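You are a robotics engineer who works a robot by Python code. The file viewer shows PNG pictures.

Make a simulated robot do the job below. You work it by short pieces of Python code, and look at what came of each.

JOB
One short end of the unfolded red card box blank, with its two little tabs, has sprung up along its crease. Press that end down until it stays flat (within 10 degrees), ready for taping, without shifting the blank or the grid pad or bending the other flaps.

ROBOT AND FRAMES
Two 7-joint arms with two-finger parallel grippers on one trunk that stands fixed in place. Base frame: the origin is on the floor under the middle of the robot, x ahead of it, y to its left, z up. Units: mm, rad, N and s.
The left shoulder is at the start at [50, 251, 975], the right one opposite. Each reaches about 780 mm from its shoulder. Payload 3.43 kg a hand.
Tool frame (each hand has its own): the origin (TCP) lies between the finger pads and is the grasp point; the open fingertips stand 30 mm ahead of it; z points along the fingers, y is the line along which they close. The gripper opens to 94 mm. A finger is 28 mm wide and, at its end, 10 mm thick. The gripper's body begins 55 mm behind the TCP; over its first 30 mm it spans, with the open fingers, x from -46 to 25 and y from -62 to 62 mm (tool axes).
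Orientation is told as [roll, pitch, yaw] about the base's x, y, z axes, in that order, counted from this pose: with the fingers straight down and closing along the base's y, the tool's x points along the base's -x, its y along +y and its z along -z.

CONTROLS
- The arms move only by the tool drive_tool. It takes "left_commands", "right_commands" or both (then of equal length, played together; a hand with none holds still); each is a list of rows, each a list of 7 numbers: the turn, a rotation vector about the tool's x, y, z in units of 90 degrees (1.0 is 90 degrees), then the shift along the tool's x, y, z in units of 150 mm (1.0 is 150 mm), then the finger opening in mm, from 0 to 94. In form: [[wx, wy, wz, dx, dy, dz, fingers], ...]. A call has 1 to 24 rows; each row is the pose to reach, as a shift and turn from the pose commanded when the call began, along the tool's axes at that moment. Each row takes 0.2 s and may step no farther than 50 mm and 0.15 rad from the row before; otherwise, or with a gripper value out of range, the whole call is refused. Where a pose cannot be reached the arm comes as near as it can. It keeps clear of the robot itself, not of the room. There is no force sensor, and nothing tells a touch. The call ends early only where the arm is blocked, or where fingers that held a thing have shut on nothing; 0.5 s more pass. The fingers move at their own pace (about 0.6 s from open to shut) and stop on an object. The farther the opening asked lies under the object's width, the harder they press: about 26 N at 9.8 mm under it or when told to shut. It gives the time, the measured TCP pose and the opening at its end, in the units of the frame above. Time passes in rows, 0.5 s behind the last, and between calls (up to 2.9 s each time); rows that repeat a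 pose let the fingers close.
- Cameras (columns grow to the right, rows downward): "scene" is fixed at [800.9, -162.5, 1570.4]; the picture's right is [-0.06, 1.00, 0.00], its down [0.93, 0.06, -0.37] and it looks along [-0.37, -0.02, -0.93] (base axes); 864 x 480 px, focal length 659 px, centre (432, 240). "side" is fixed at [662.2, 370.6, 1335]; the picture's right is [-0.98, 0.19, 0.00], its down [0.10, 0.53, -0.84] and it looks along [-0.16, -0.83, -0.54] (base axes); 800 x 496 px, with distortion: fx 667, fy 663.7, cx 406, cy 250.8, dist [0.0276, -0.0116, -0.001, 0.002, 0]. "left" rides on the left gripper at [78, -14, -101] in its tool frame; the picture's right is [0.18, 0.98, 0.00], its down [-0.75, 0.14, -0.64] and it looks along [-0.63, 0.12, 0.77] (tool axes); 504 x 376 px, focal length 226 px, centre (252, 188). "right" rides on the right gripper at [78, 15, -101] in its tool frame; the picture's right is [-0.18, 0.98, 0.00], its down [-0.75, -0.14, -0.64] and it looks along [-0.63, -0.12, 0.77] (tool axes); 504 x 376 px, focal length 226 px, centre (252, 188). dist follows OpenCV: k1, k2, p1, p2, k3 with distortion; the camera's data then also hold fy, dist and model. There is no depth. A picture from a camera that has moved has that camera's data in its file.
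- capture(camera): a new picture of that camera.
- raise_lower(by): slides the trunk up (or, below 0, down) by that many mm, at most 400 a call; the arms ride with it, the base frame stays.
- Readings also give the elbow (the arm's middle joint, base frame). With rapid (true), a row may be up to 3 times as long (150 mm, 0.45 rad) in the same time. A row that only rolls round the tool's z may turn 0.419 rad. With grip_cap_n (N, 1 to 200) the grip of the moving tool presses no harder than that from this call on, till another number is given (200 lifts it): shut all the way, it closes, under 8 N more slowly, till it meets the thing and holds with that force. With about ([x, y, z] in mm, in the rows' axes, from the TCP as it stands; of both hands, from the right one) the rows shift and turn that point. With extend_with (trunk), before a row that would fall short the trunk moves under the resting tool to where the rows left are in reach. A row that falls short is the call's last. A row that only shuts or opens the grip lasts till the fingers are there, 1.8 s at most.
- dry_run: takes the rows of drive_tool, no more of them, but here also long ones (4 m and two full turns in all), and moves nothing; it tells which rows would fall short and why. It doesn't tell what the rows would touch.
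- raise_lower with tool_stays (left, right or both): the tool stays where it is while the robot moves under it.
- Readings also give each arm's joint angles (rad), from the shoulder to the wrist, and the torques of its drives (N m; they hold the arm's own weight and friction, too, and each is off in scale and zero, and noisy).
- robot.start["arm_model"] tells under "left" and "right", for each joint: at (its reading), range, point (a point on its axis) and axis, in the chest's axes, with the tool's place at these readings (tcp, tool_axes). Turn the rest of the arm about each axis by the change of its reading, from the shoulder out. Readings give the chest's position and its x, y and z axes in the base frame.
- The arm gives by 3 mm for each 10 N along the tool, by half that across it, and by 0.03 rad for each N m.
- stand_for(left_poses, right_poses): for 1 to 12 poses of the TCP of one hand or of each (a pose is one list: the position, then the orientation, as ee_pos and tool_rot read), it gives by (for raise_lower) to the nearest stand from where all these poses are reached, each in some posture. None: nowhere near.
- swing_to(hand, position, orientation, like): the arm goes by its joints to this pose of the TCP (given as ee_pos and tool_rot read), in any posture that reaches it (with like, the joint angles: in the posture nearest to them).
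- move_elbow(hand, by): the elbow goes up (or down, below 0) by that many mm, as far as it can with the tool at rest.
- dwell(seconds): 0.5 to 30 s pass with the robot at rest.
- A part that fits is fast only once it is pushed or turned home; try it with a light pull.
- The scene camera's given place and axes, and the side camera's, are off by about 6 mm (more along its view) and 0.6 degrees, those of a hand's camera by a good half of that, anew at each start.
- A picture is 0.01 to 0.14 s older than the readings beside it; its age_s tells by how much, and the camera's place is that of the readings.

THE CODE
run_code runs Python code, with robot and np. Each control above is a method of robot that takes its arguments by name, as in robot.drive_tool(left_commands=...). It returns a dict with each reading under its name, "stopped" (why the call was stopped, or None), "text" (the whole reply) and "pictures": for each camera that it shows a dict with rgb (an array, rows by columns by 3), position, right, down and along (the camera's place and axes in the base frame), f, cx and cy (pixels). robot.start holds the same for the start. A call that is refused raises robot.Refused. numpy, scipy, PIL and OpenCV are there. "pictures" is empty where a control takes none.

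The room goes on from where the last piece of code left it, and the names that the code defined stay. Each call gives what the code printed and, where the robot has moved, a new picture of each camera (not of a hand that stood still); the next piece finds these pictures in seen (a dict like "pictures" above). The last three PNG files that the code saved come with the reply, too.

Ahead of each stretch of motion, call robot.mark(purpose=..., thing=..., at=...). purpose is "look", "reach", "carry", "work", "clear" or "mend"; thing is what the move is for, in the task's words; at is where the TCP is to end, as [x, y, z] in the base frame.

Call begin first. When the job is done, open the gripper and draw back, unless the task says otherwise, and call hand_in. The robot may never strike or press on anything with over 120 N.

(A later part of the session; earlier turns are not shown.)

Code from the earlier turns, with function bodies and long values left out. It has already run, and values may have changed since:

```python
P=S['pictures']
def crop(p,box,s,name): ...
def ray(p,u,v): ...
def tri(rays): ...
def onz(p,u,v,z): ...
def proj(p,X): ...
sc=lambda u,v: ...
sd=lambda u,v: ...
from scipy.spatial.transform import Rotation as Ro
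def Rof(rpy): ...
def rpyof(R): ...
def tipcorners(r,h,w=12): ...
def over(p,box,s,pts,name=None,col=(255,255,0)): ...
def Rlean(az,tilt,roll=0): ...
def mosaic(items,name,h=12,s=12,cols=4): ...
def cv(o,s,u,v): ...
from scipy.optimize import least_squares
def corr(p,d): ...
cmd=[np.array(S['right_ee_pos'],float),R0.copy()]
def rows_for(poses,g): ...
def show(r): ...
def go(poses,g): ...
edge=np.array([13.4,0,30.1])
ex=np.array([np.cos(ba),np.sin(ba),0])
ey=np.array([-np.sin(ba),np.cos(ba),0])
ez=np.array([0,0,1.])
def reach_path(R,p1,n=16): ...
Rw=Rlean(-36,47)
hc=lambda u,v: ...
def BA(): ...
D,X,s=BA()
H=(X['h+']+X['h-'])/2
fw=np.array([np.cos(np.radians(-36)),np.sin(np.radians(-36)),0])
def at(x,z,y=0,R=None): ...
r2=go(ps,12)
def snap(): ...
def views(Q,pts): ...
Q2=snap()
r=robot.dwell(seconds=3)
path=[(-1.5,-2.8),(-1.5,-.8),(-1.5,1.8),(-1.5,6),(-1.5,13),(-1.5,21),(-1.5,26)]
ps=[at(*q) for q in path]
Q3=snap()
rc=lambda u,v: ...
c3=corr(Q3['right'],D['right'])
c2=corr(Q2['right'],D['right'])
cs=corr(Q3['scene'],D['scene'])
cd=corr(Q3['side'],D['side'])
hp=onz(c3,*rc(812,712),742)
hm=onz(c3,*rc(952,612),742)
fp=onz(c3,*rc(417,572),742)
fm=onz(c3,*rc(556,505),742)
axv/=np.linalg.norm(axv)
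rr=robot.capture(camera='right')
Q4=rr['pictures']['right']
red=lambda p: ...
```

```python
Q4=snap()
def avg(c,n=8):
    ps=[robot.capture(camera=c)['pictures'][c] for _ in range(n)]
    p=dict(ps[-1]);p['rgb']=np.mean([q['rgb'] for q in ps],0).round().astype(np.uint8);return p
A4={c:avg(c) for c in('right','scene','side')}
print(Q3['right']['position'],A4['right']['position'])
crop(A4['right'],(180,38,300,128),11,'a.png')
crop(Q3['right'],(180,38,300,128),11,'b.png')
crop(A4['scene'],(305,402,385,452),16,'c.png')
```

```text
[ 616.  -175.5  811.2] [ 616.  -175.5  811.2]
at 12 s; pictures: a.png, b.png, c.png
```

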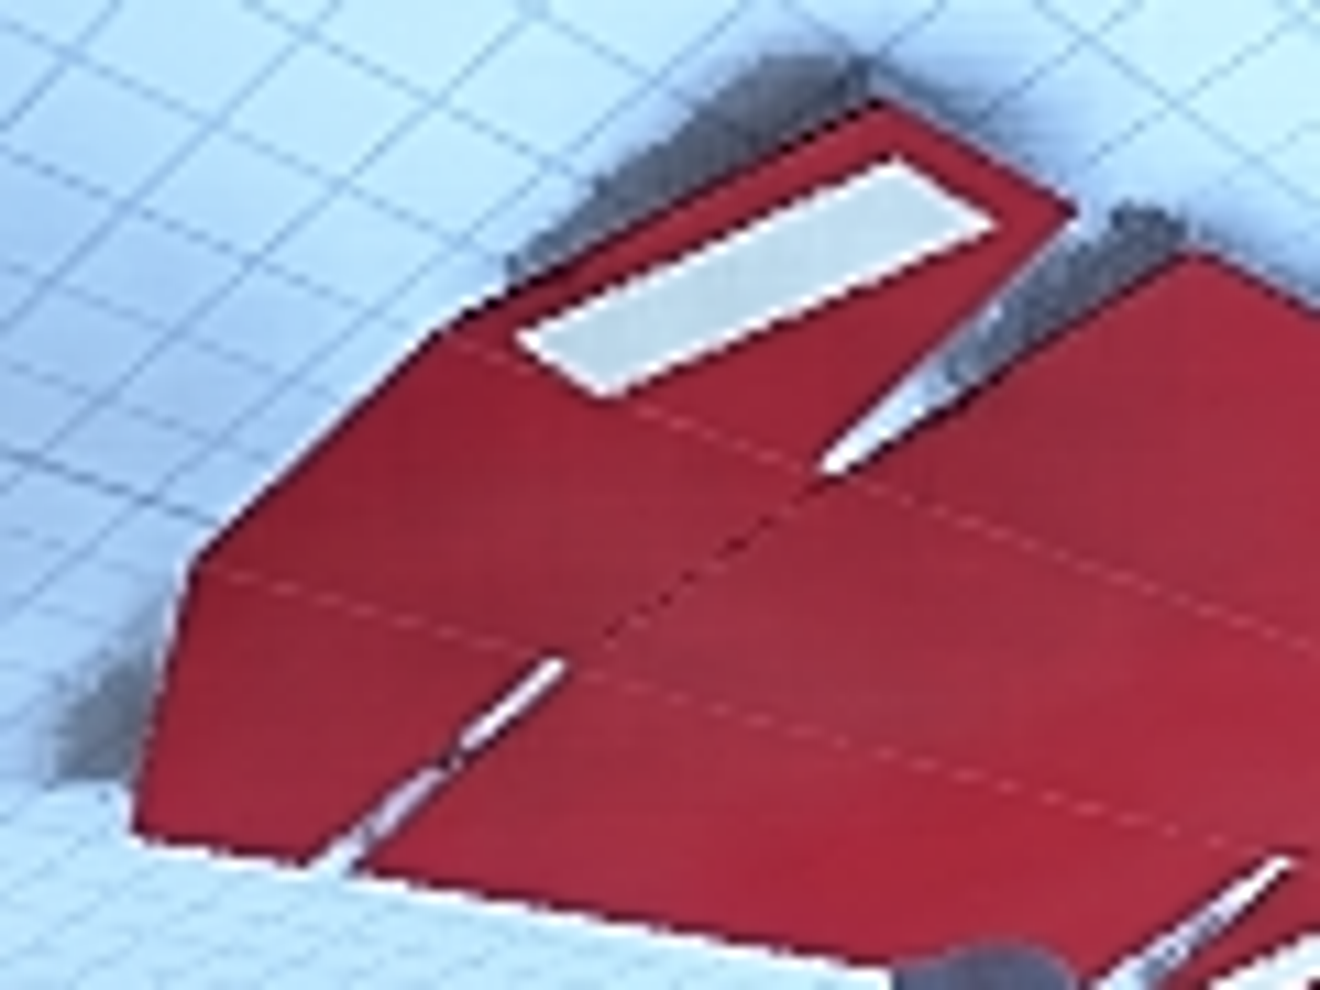

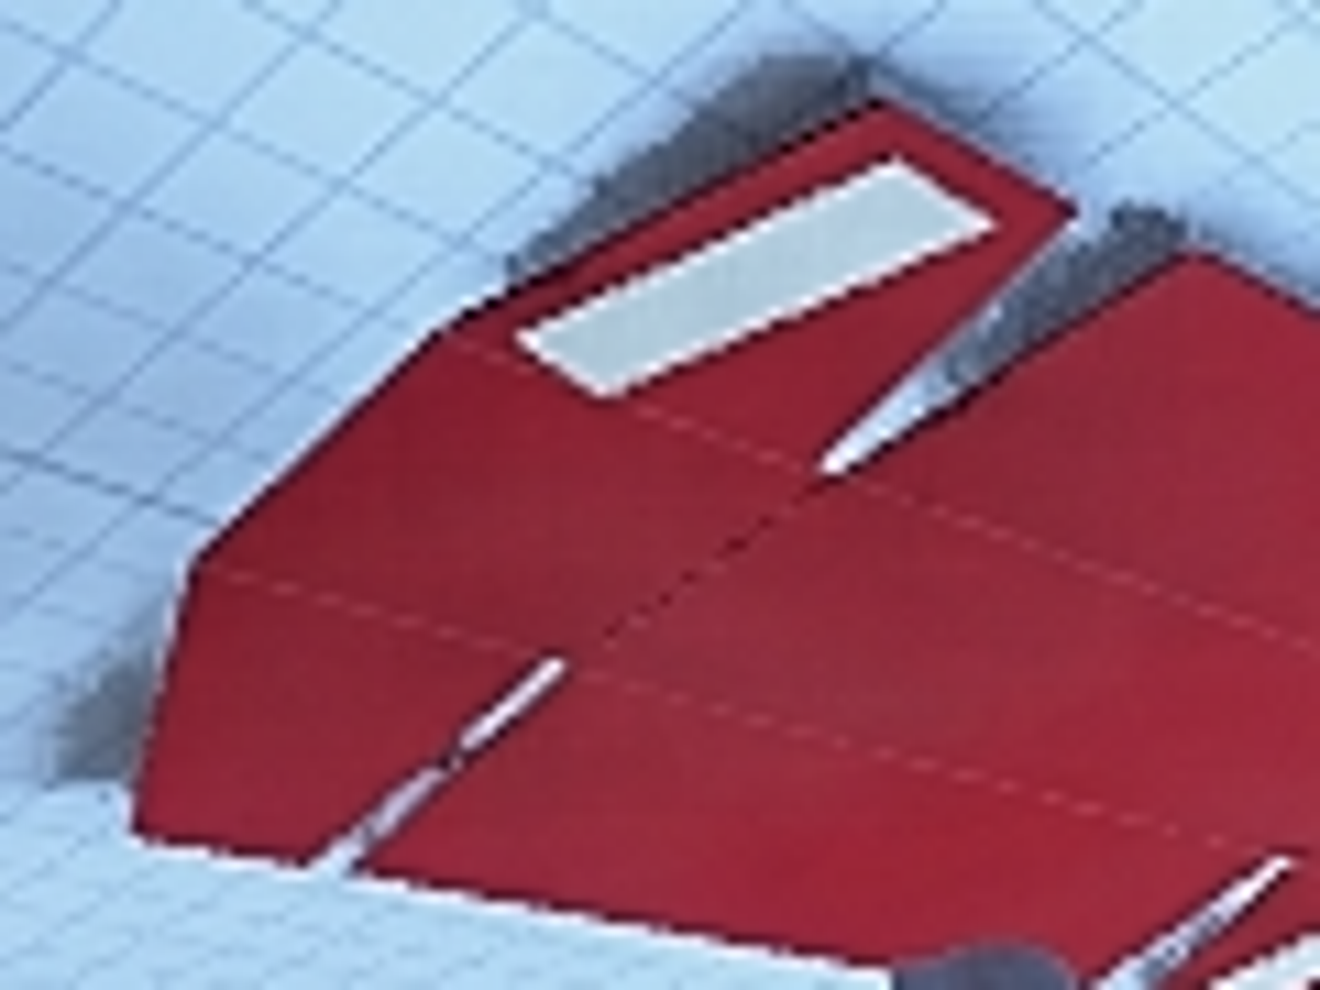

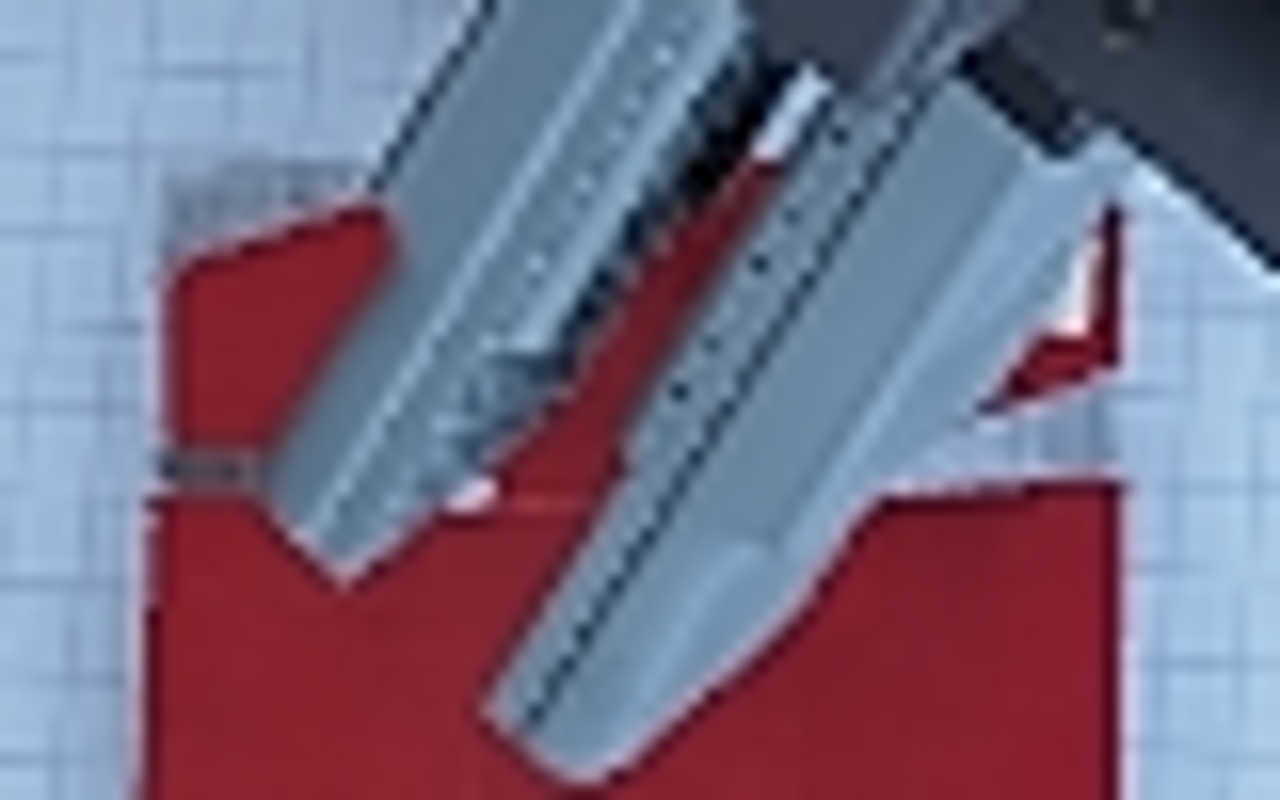

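```python
h3=lambda u,v:cv((180,38),11,u,v);s3=lambda u,v:cv((305,402),16,u,v);d3=lambda u,v:cv((170,320),6,u,v)
OB={0:{k:h3(*v) for k,v in {'h+':(825,473),'h-':(563,672),'t+':(437,333),'t-':(193,567),'tab+u':(880,95),'tab+l':(1083,207),'tab-u':(127,833),'tab-l':(307,866),'c-':(347,873),'c+':(1197,248),'fh-':(1298,858)}.items()},
1:{k:s3(*v) for k,v in {'tab-u':(167,275),'tab-l':(160,450),'c-':(145,495),'c+':(1125,480),'tab+l':(1120,365),'tab+u':(1122,205),'h-':(498,505)}.items()},
2:{k:d3(*v) for k,v in {'h+':(574,415),'h-':(567,340),'c+':(589,495),'tab+l':(630,484),'tab+u':(692,472),'t+':(699,392),'fc+':(208,571),'fc-':(197,316),'fh+':(210,489),'fh-':(206,411)}.items()},
3:{k:rc(*v) for k,v in {'h+':(778,480),'t+':(985,522),'t-':(1135,430),'tab+u':(737,606),'tab+l':(630,569),'tab-u':(1172,313),'tab-l':(1072,306),'c-':(1054,307),'c+':(569,560),'fc+':(192,448),'fh+':(388,403),'fh-':(532,354)}.items()}}
OB[0]['fh+']=rc(417,572);OB[0]['fc+']=rc(225,637)
CC=[c3,cs,cd,c2]
def model(q):
    x,y,z,yaw,Lb,w,Lf,Ws,Wt,a,t1,t2,s1,s2,u1,l1,u2,l2=q
    a,t1,t2,s1,s2,yaw=np.radians([a,t1,t2,s1,s2,yaw]);M={}
    Rf=Ro.from_euler('y',a).as_matrix()
    for sg,n,t,s_,u,l in[(1,'+',t1,s1,u1,l1),(-1,'-',t2,s2,u2,l2)]:
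        M['h'+n]=np.array([0,sg*w,0]);M['fh'+n]=np.array([Lb,sg*w,0]);M['t'+n]=Rf@[-Lf,sg*w,0]
        M['c'+n]=np.array([0,sg*(w+Ws*np.cos(s_)),Ws*np.sin(s_)]);M['fc'+n]=M['c'+n]+[Lb,0,0]
        for m,d in(('u',u),('l',l)): M['tab'+n+m]=Rf@[-d,sg*(w+Wt*np.cos(t)),Wt*np.sin(t)]
    Rz=Ro.from_euler('z',yaw).as_matrix();return {k:Rz@v+[x,y,z] for k,v in M.items()}
def res(x):
    M=model(x[:18]);r=[(x[2]-742)/1]
    for i in range(4):
        d=x[18+6*i:24+6*i];r+=list(d/np.array([1,1,1,.2,.2,.2]));c=corr(CC[i],d)
        for k,uv in OB[i].items(): r+=list((proj(c,M[k])-uv)/.35)
    return np.array(r)
s=least_squares(res,np.r_[720,-270,742,5,73,12,25,26,25,0,6,10,4,4,22,9,17,4,np.zeros(24)])
sig=np.sqrt(np.diag(np.linalg.inv(s.jac.T@s.jac)));print(2*s.cost,len(s.fun)-len(s.x))
for n,v,g in zip('x,y,z,yaw,Lb,w,Lf,Ws,Wt,flap,tab+,tab-,side+,side-,u1,l1,u2,l2'.split(','),s.x,sig): print(n,round(v,2),round(g,2))
qfit=s.x.copy();print(s.x[18:].reshape(4,6).round(2))
```

```text
64.36470753911537 67
x 719.03 0.8
y -269.58 0.84
z 742.55 0.65
yaw 4.87 0.16
Lb 74.03 0.29
w 11.87 0.1
Lf 24.77 0.18
Ws 25.38 0.17
Wt 25.17 0.18
flap -0.47 0.35
tab+ 6.03 0.39
tab- 9.35 0.47
side+ 4.81 0.35
side- 8.48 0.54
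u1 20.53 0.23
l1 8.06 0.24
u2 16.51 0.25
l2 3.32 0.25
[[-0.09 -0.17  0.19  0.01 -0.01  0.12]
 [ 0.08 -0.06 -0.07  0.03  0.05  0.08]
 [ 0.09 -0.01  0.06  0.    0.03 -0.  ]
 [ 0.07 -0.44 -0.03  0.02  0.08  0.12]]
at 12 s; pictures: none, as the robot has not moved
```

```python
p0,Ra=cmd[0].copy(),cmd[1].copy();p1=np.array([570.,-290,925]);Rb=Rlean(-18,25);rv=Ro.from_matrix(Ra.T@Rb).as_rotvec()
c1=p0+np.array([-35,0,75]);ps=[]
for i in range(1,11):
    t=i/10;u=t*t*(3-2*t);ps.append(((1-u)**2*p0+2*u*(1-u)*c1+u*u*p1,Ra@Ro.from_rotvec(rv*u).as_matrix()))
robot.mark(purpose='clear',thing='red card box blank',at=[float(v) for v in p1])
r5=go(ps,[22,36,50,64,78,94,94,94,94,94])
Q5=snap();M=list(model(qfit[:18]).values())
over(corr(corr(Q5['side'],D['side']),qfit[30:36]),(165,335,305,435),9,M,'a.png')
over(corr(corr(Q5['scene'],D['scene']),qfit[24:30]),(290,390,410,480),9,M,'b.png')
a=P['side']['rgb'].astype(float);b=Q5['side']['rgb'].astype(float);b*=a[280:,:340].mean((0,1))/b[280:,:340].mean((0,1))
crop(np.clip(np.abs(a-b)*3,0,255).astype(np.uint8),(0,170,420,496),3,'c.png')
```

```text
stopped None
time_s 14.6
right_ee_pos [570.0, -286.6, 926.3]
right_tool_rot [-0.001, -0.436, -0.318]
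right_gripper_width 94.1
right_joint angles [2.037, 0.726, -1.871, 1.478, -1.607, 1.398, -2.093]
right_joint torques [12.43, -2.02, 4.31, -3.16, -0.38, -0.39, -0.18]
right_elbow [263.3, -433.4, 1075.6]
chest position [-0.3, -0.2, 977.0]
cmd [ 570. -290.  925.] [ 0.    -0.436 -0.314]
at 15 s; pictures: scene, right, side, a.png, b.png, c.png
```

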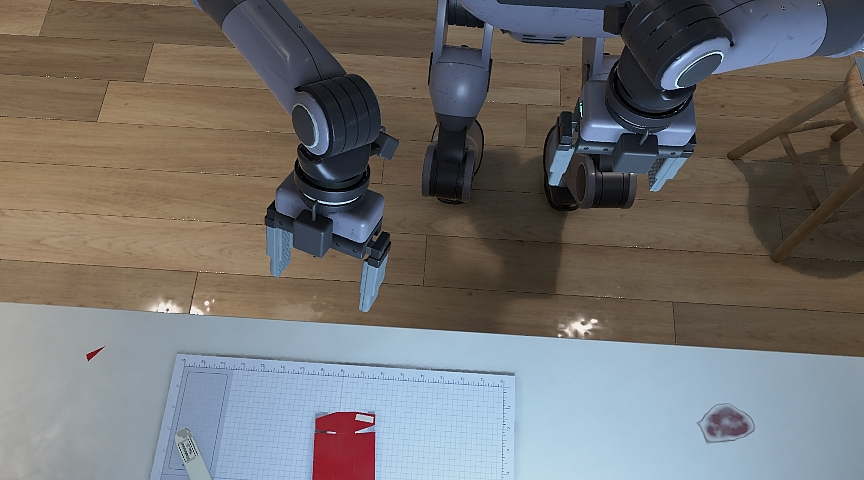

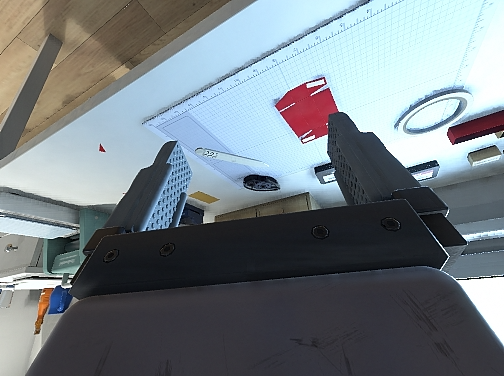

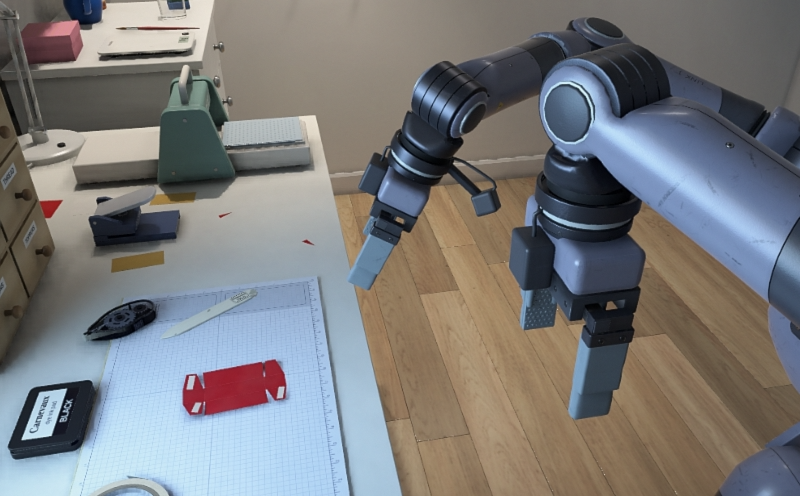

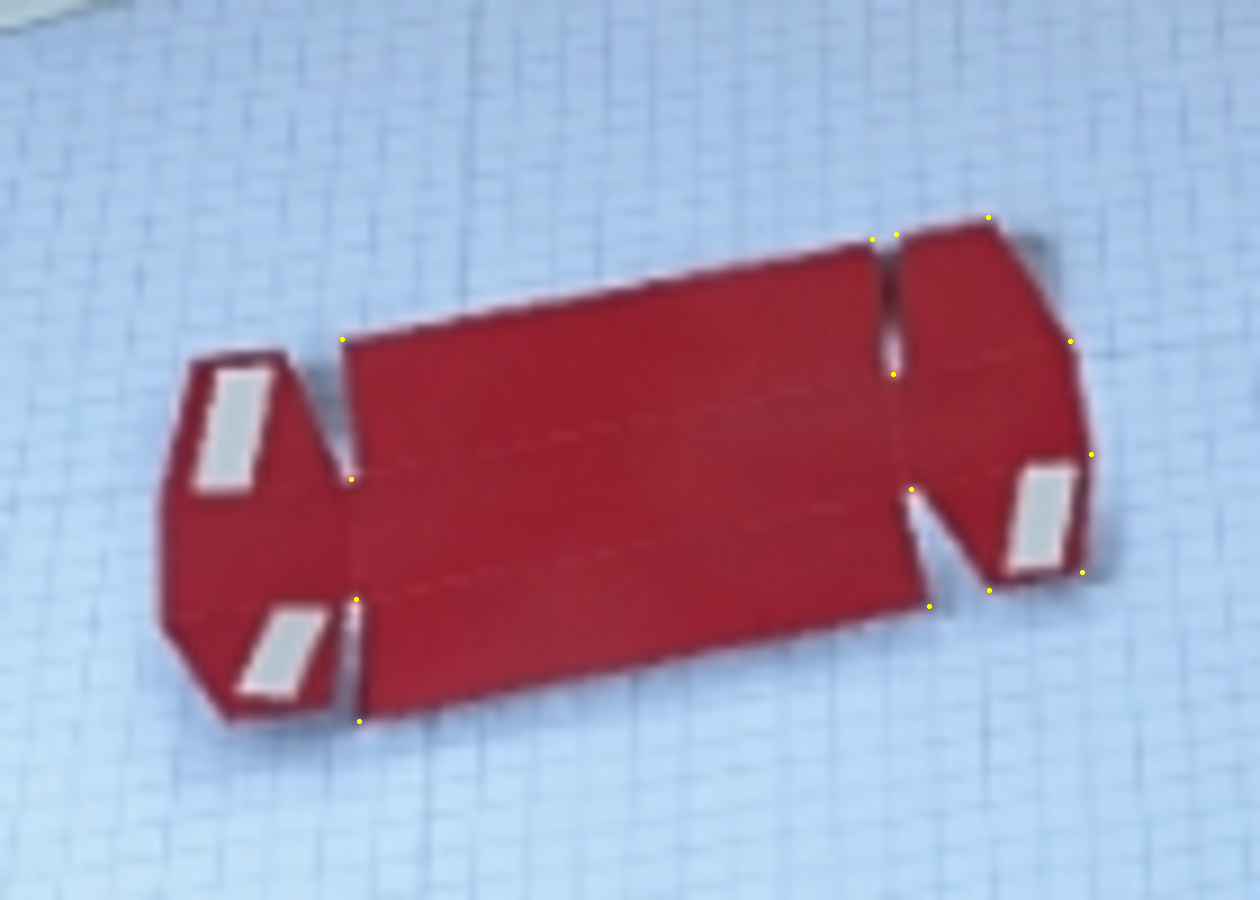

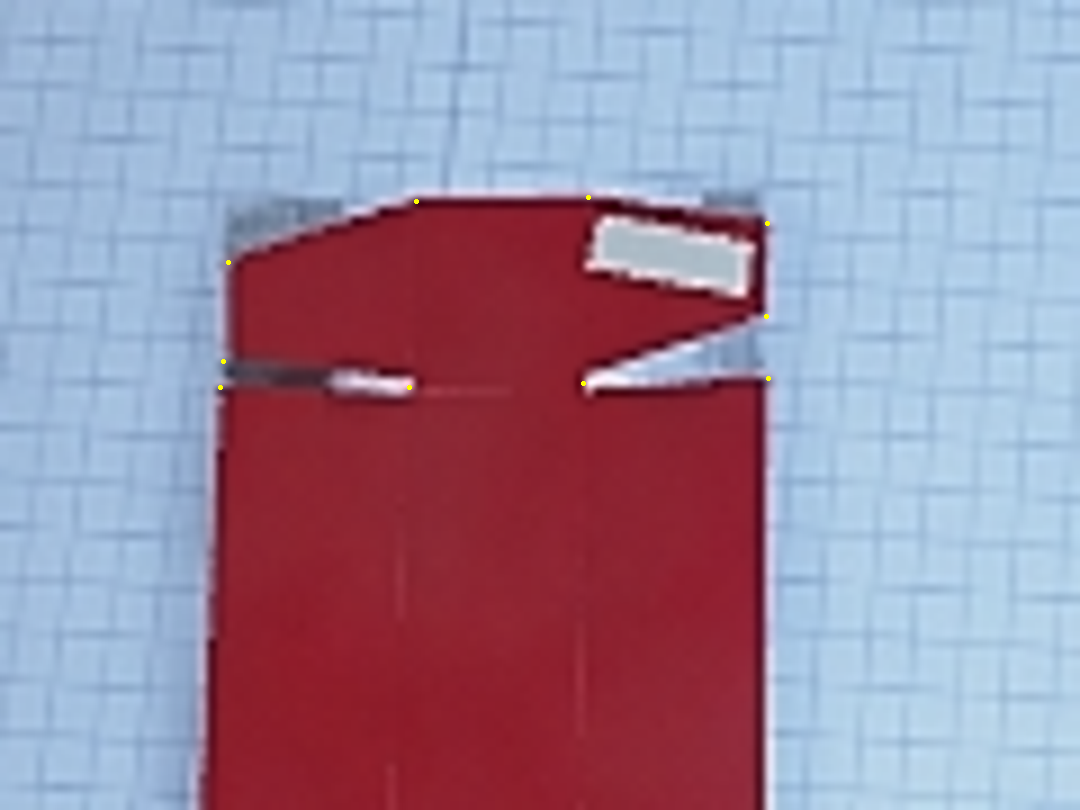

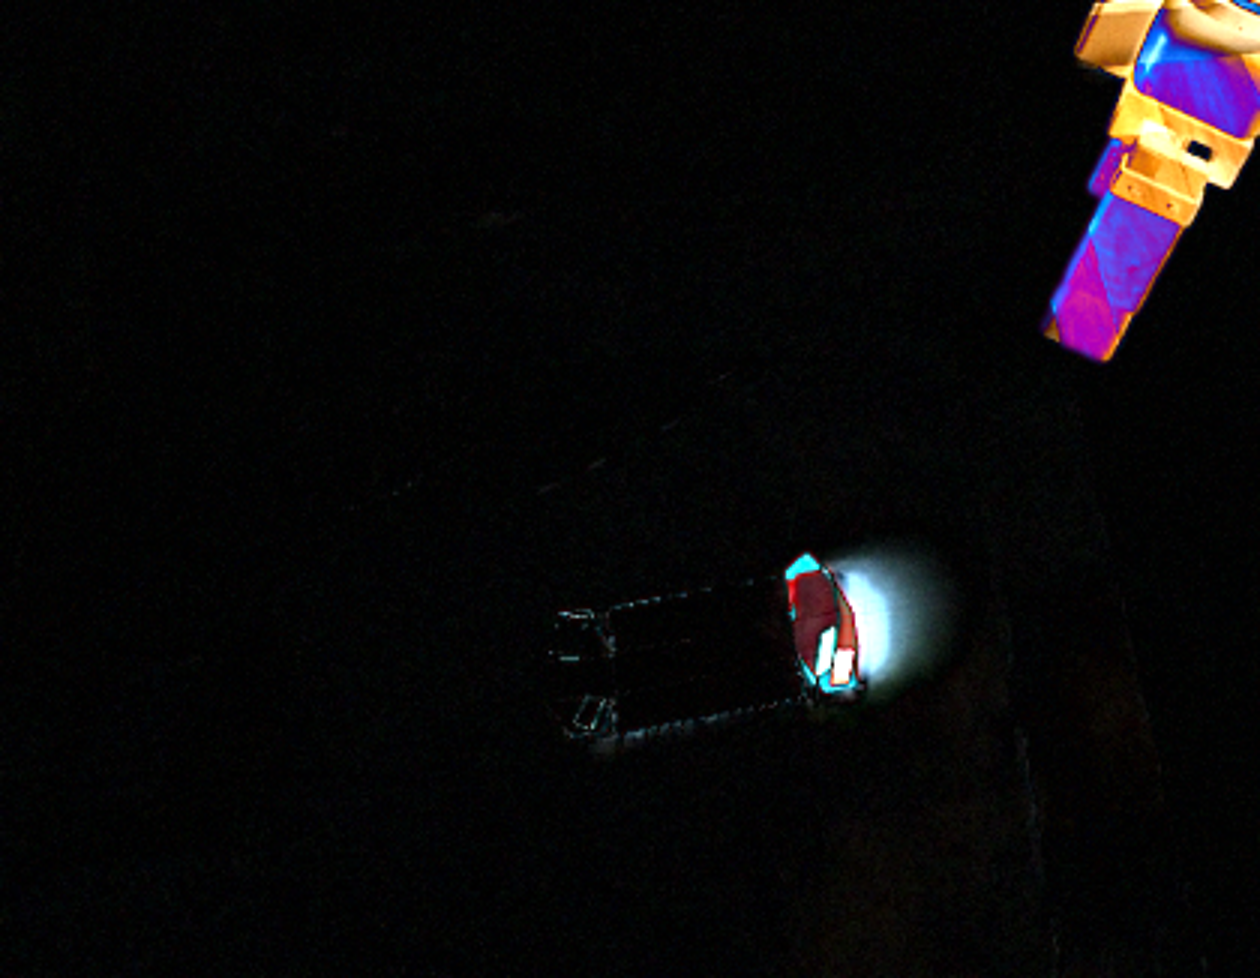

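Request:
hand_in()

```text
Handed in.
```

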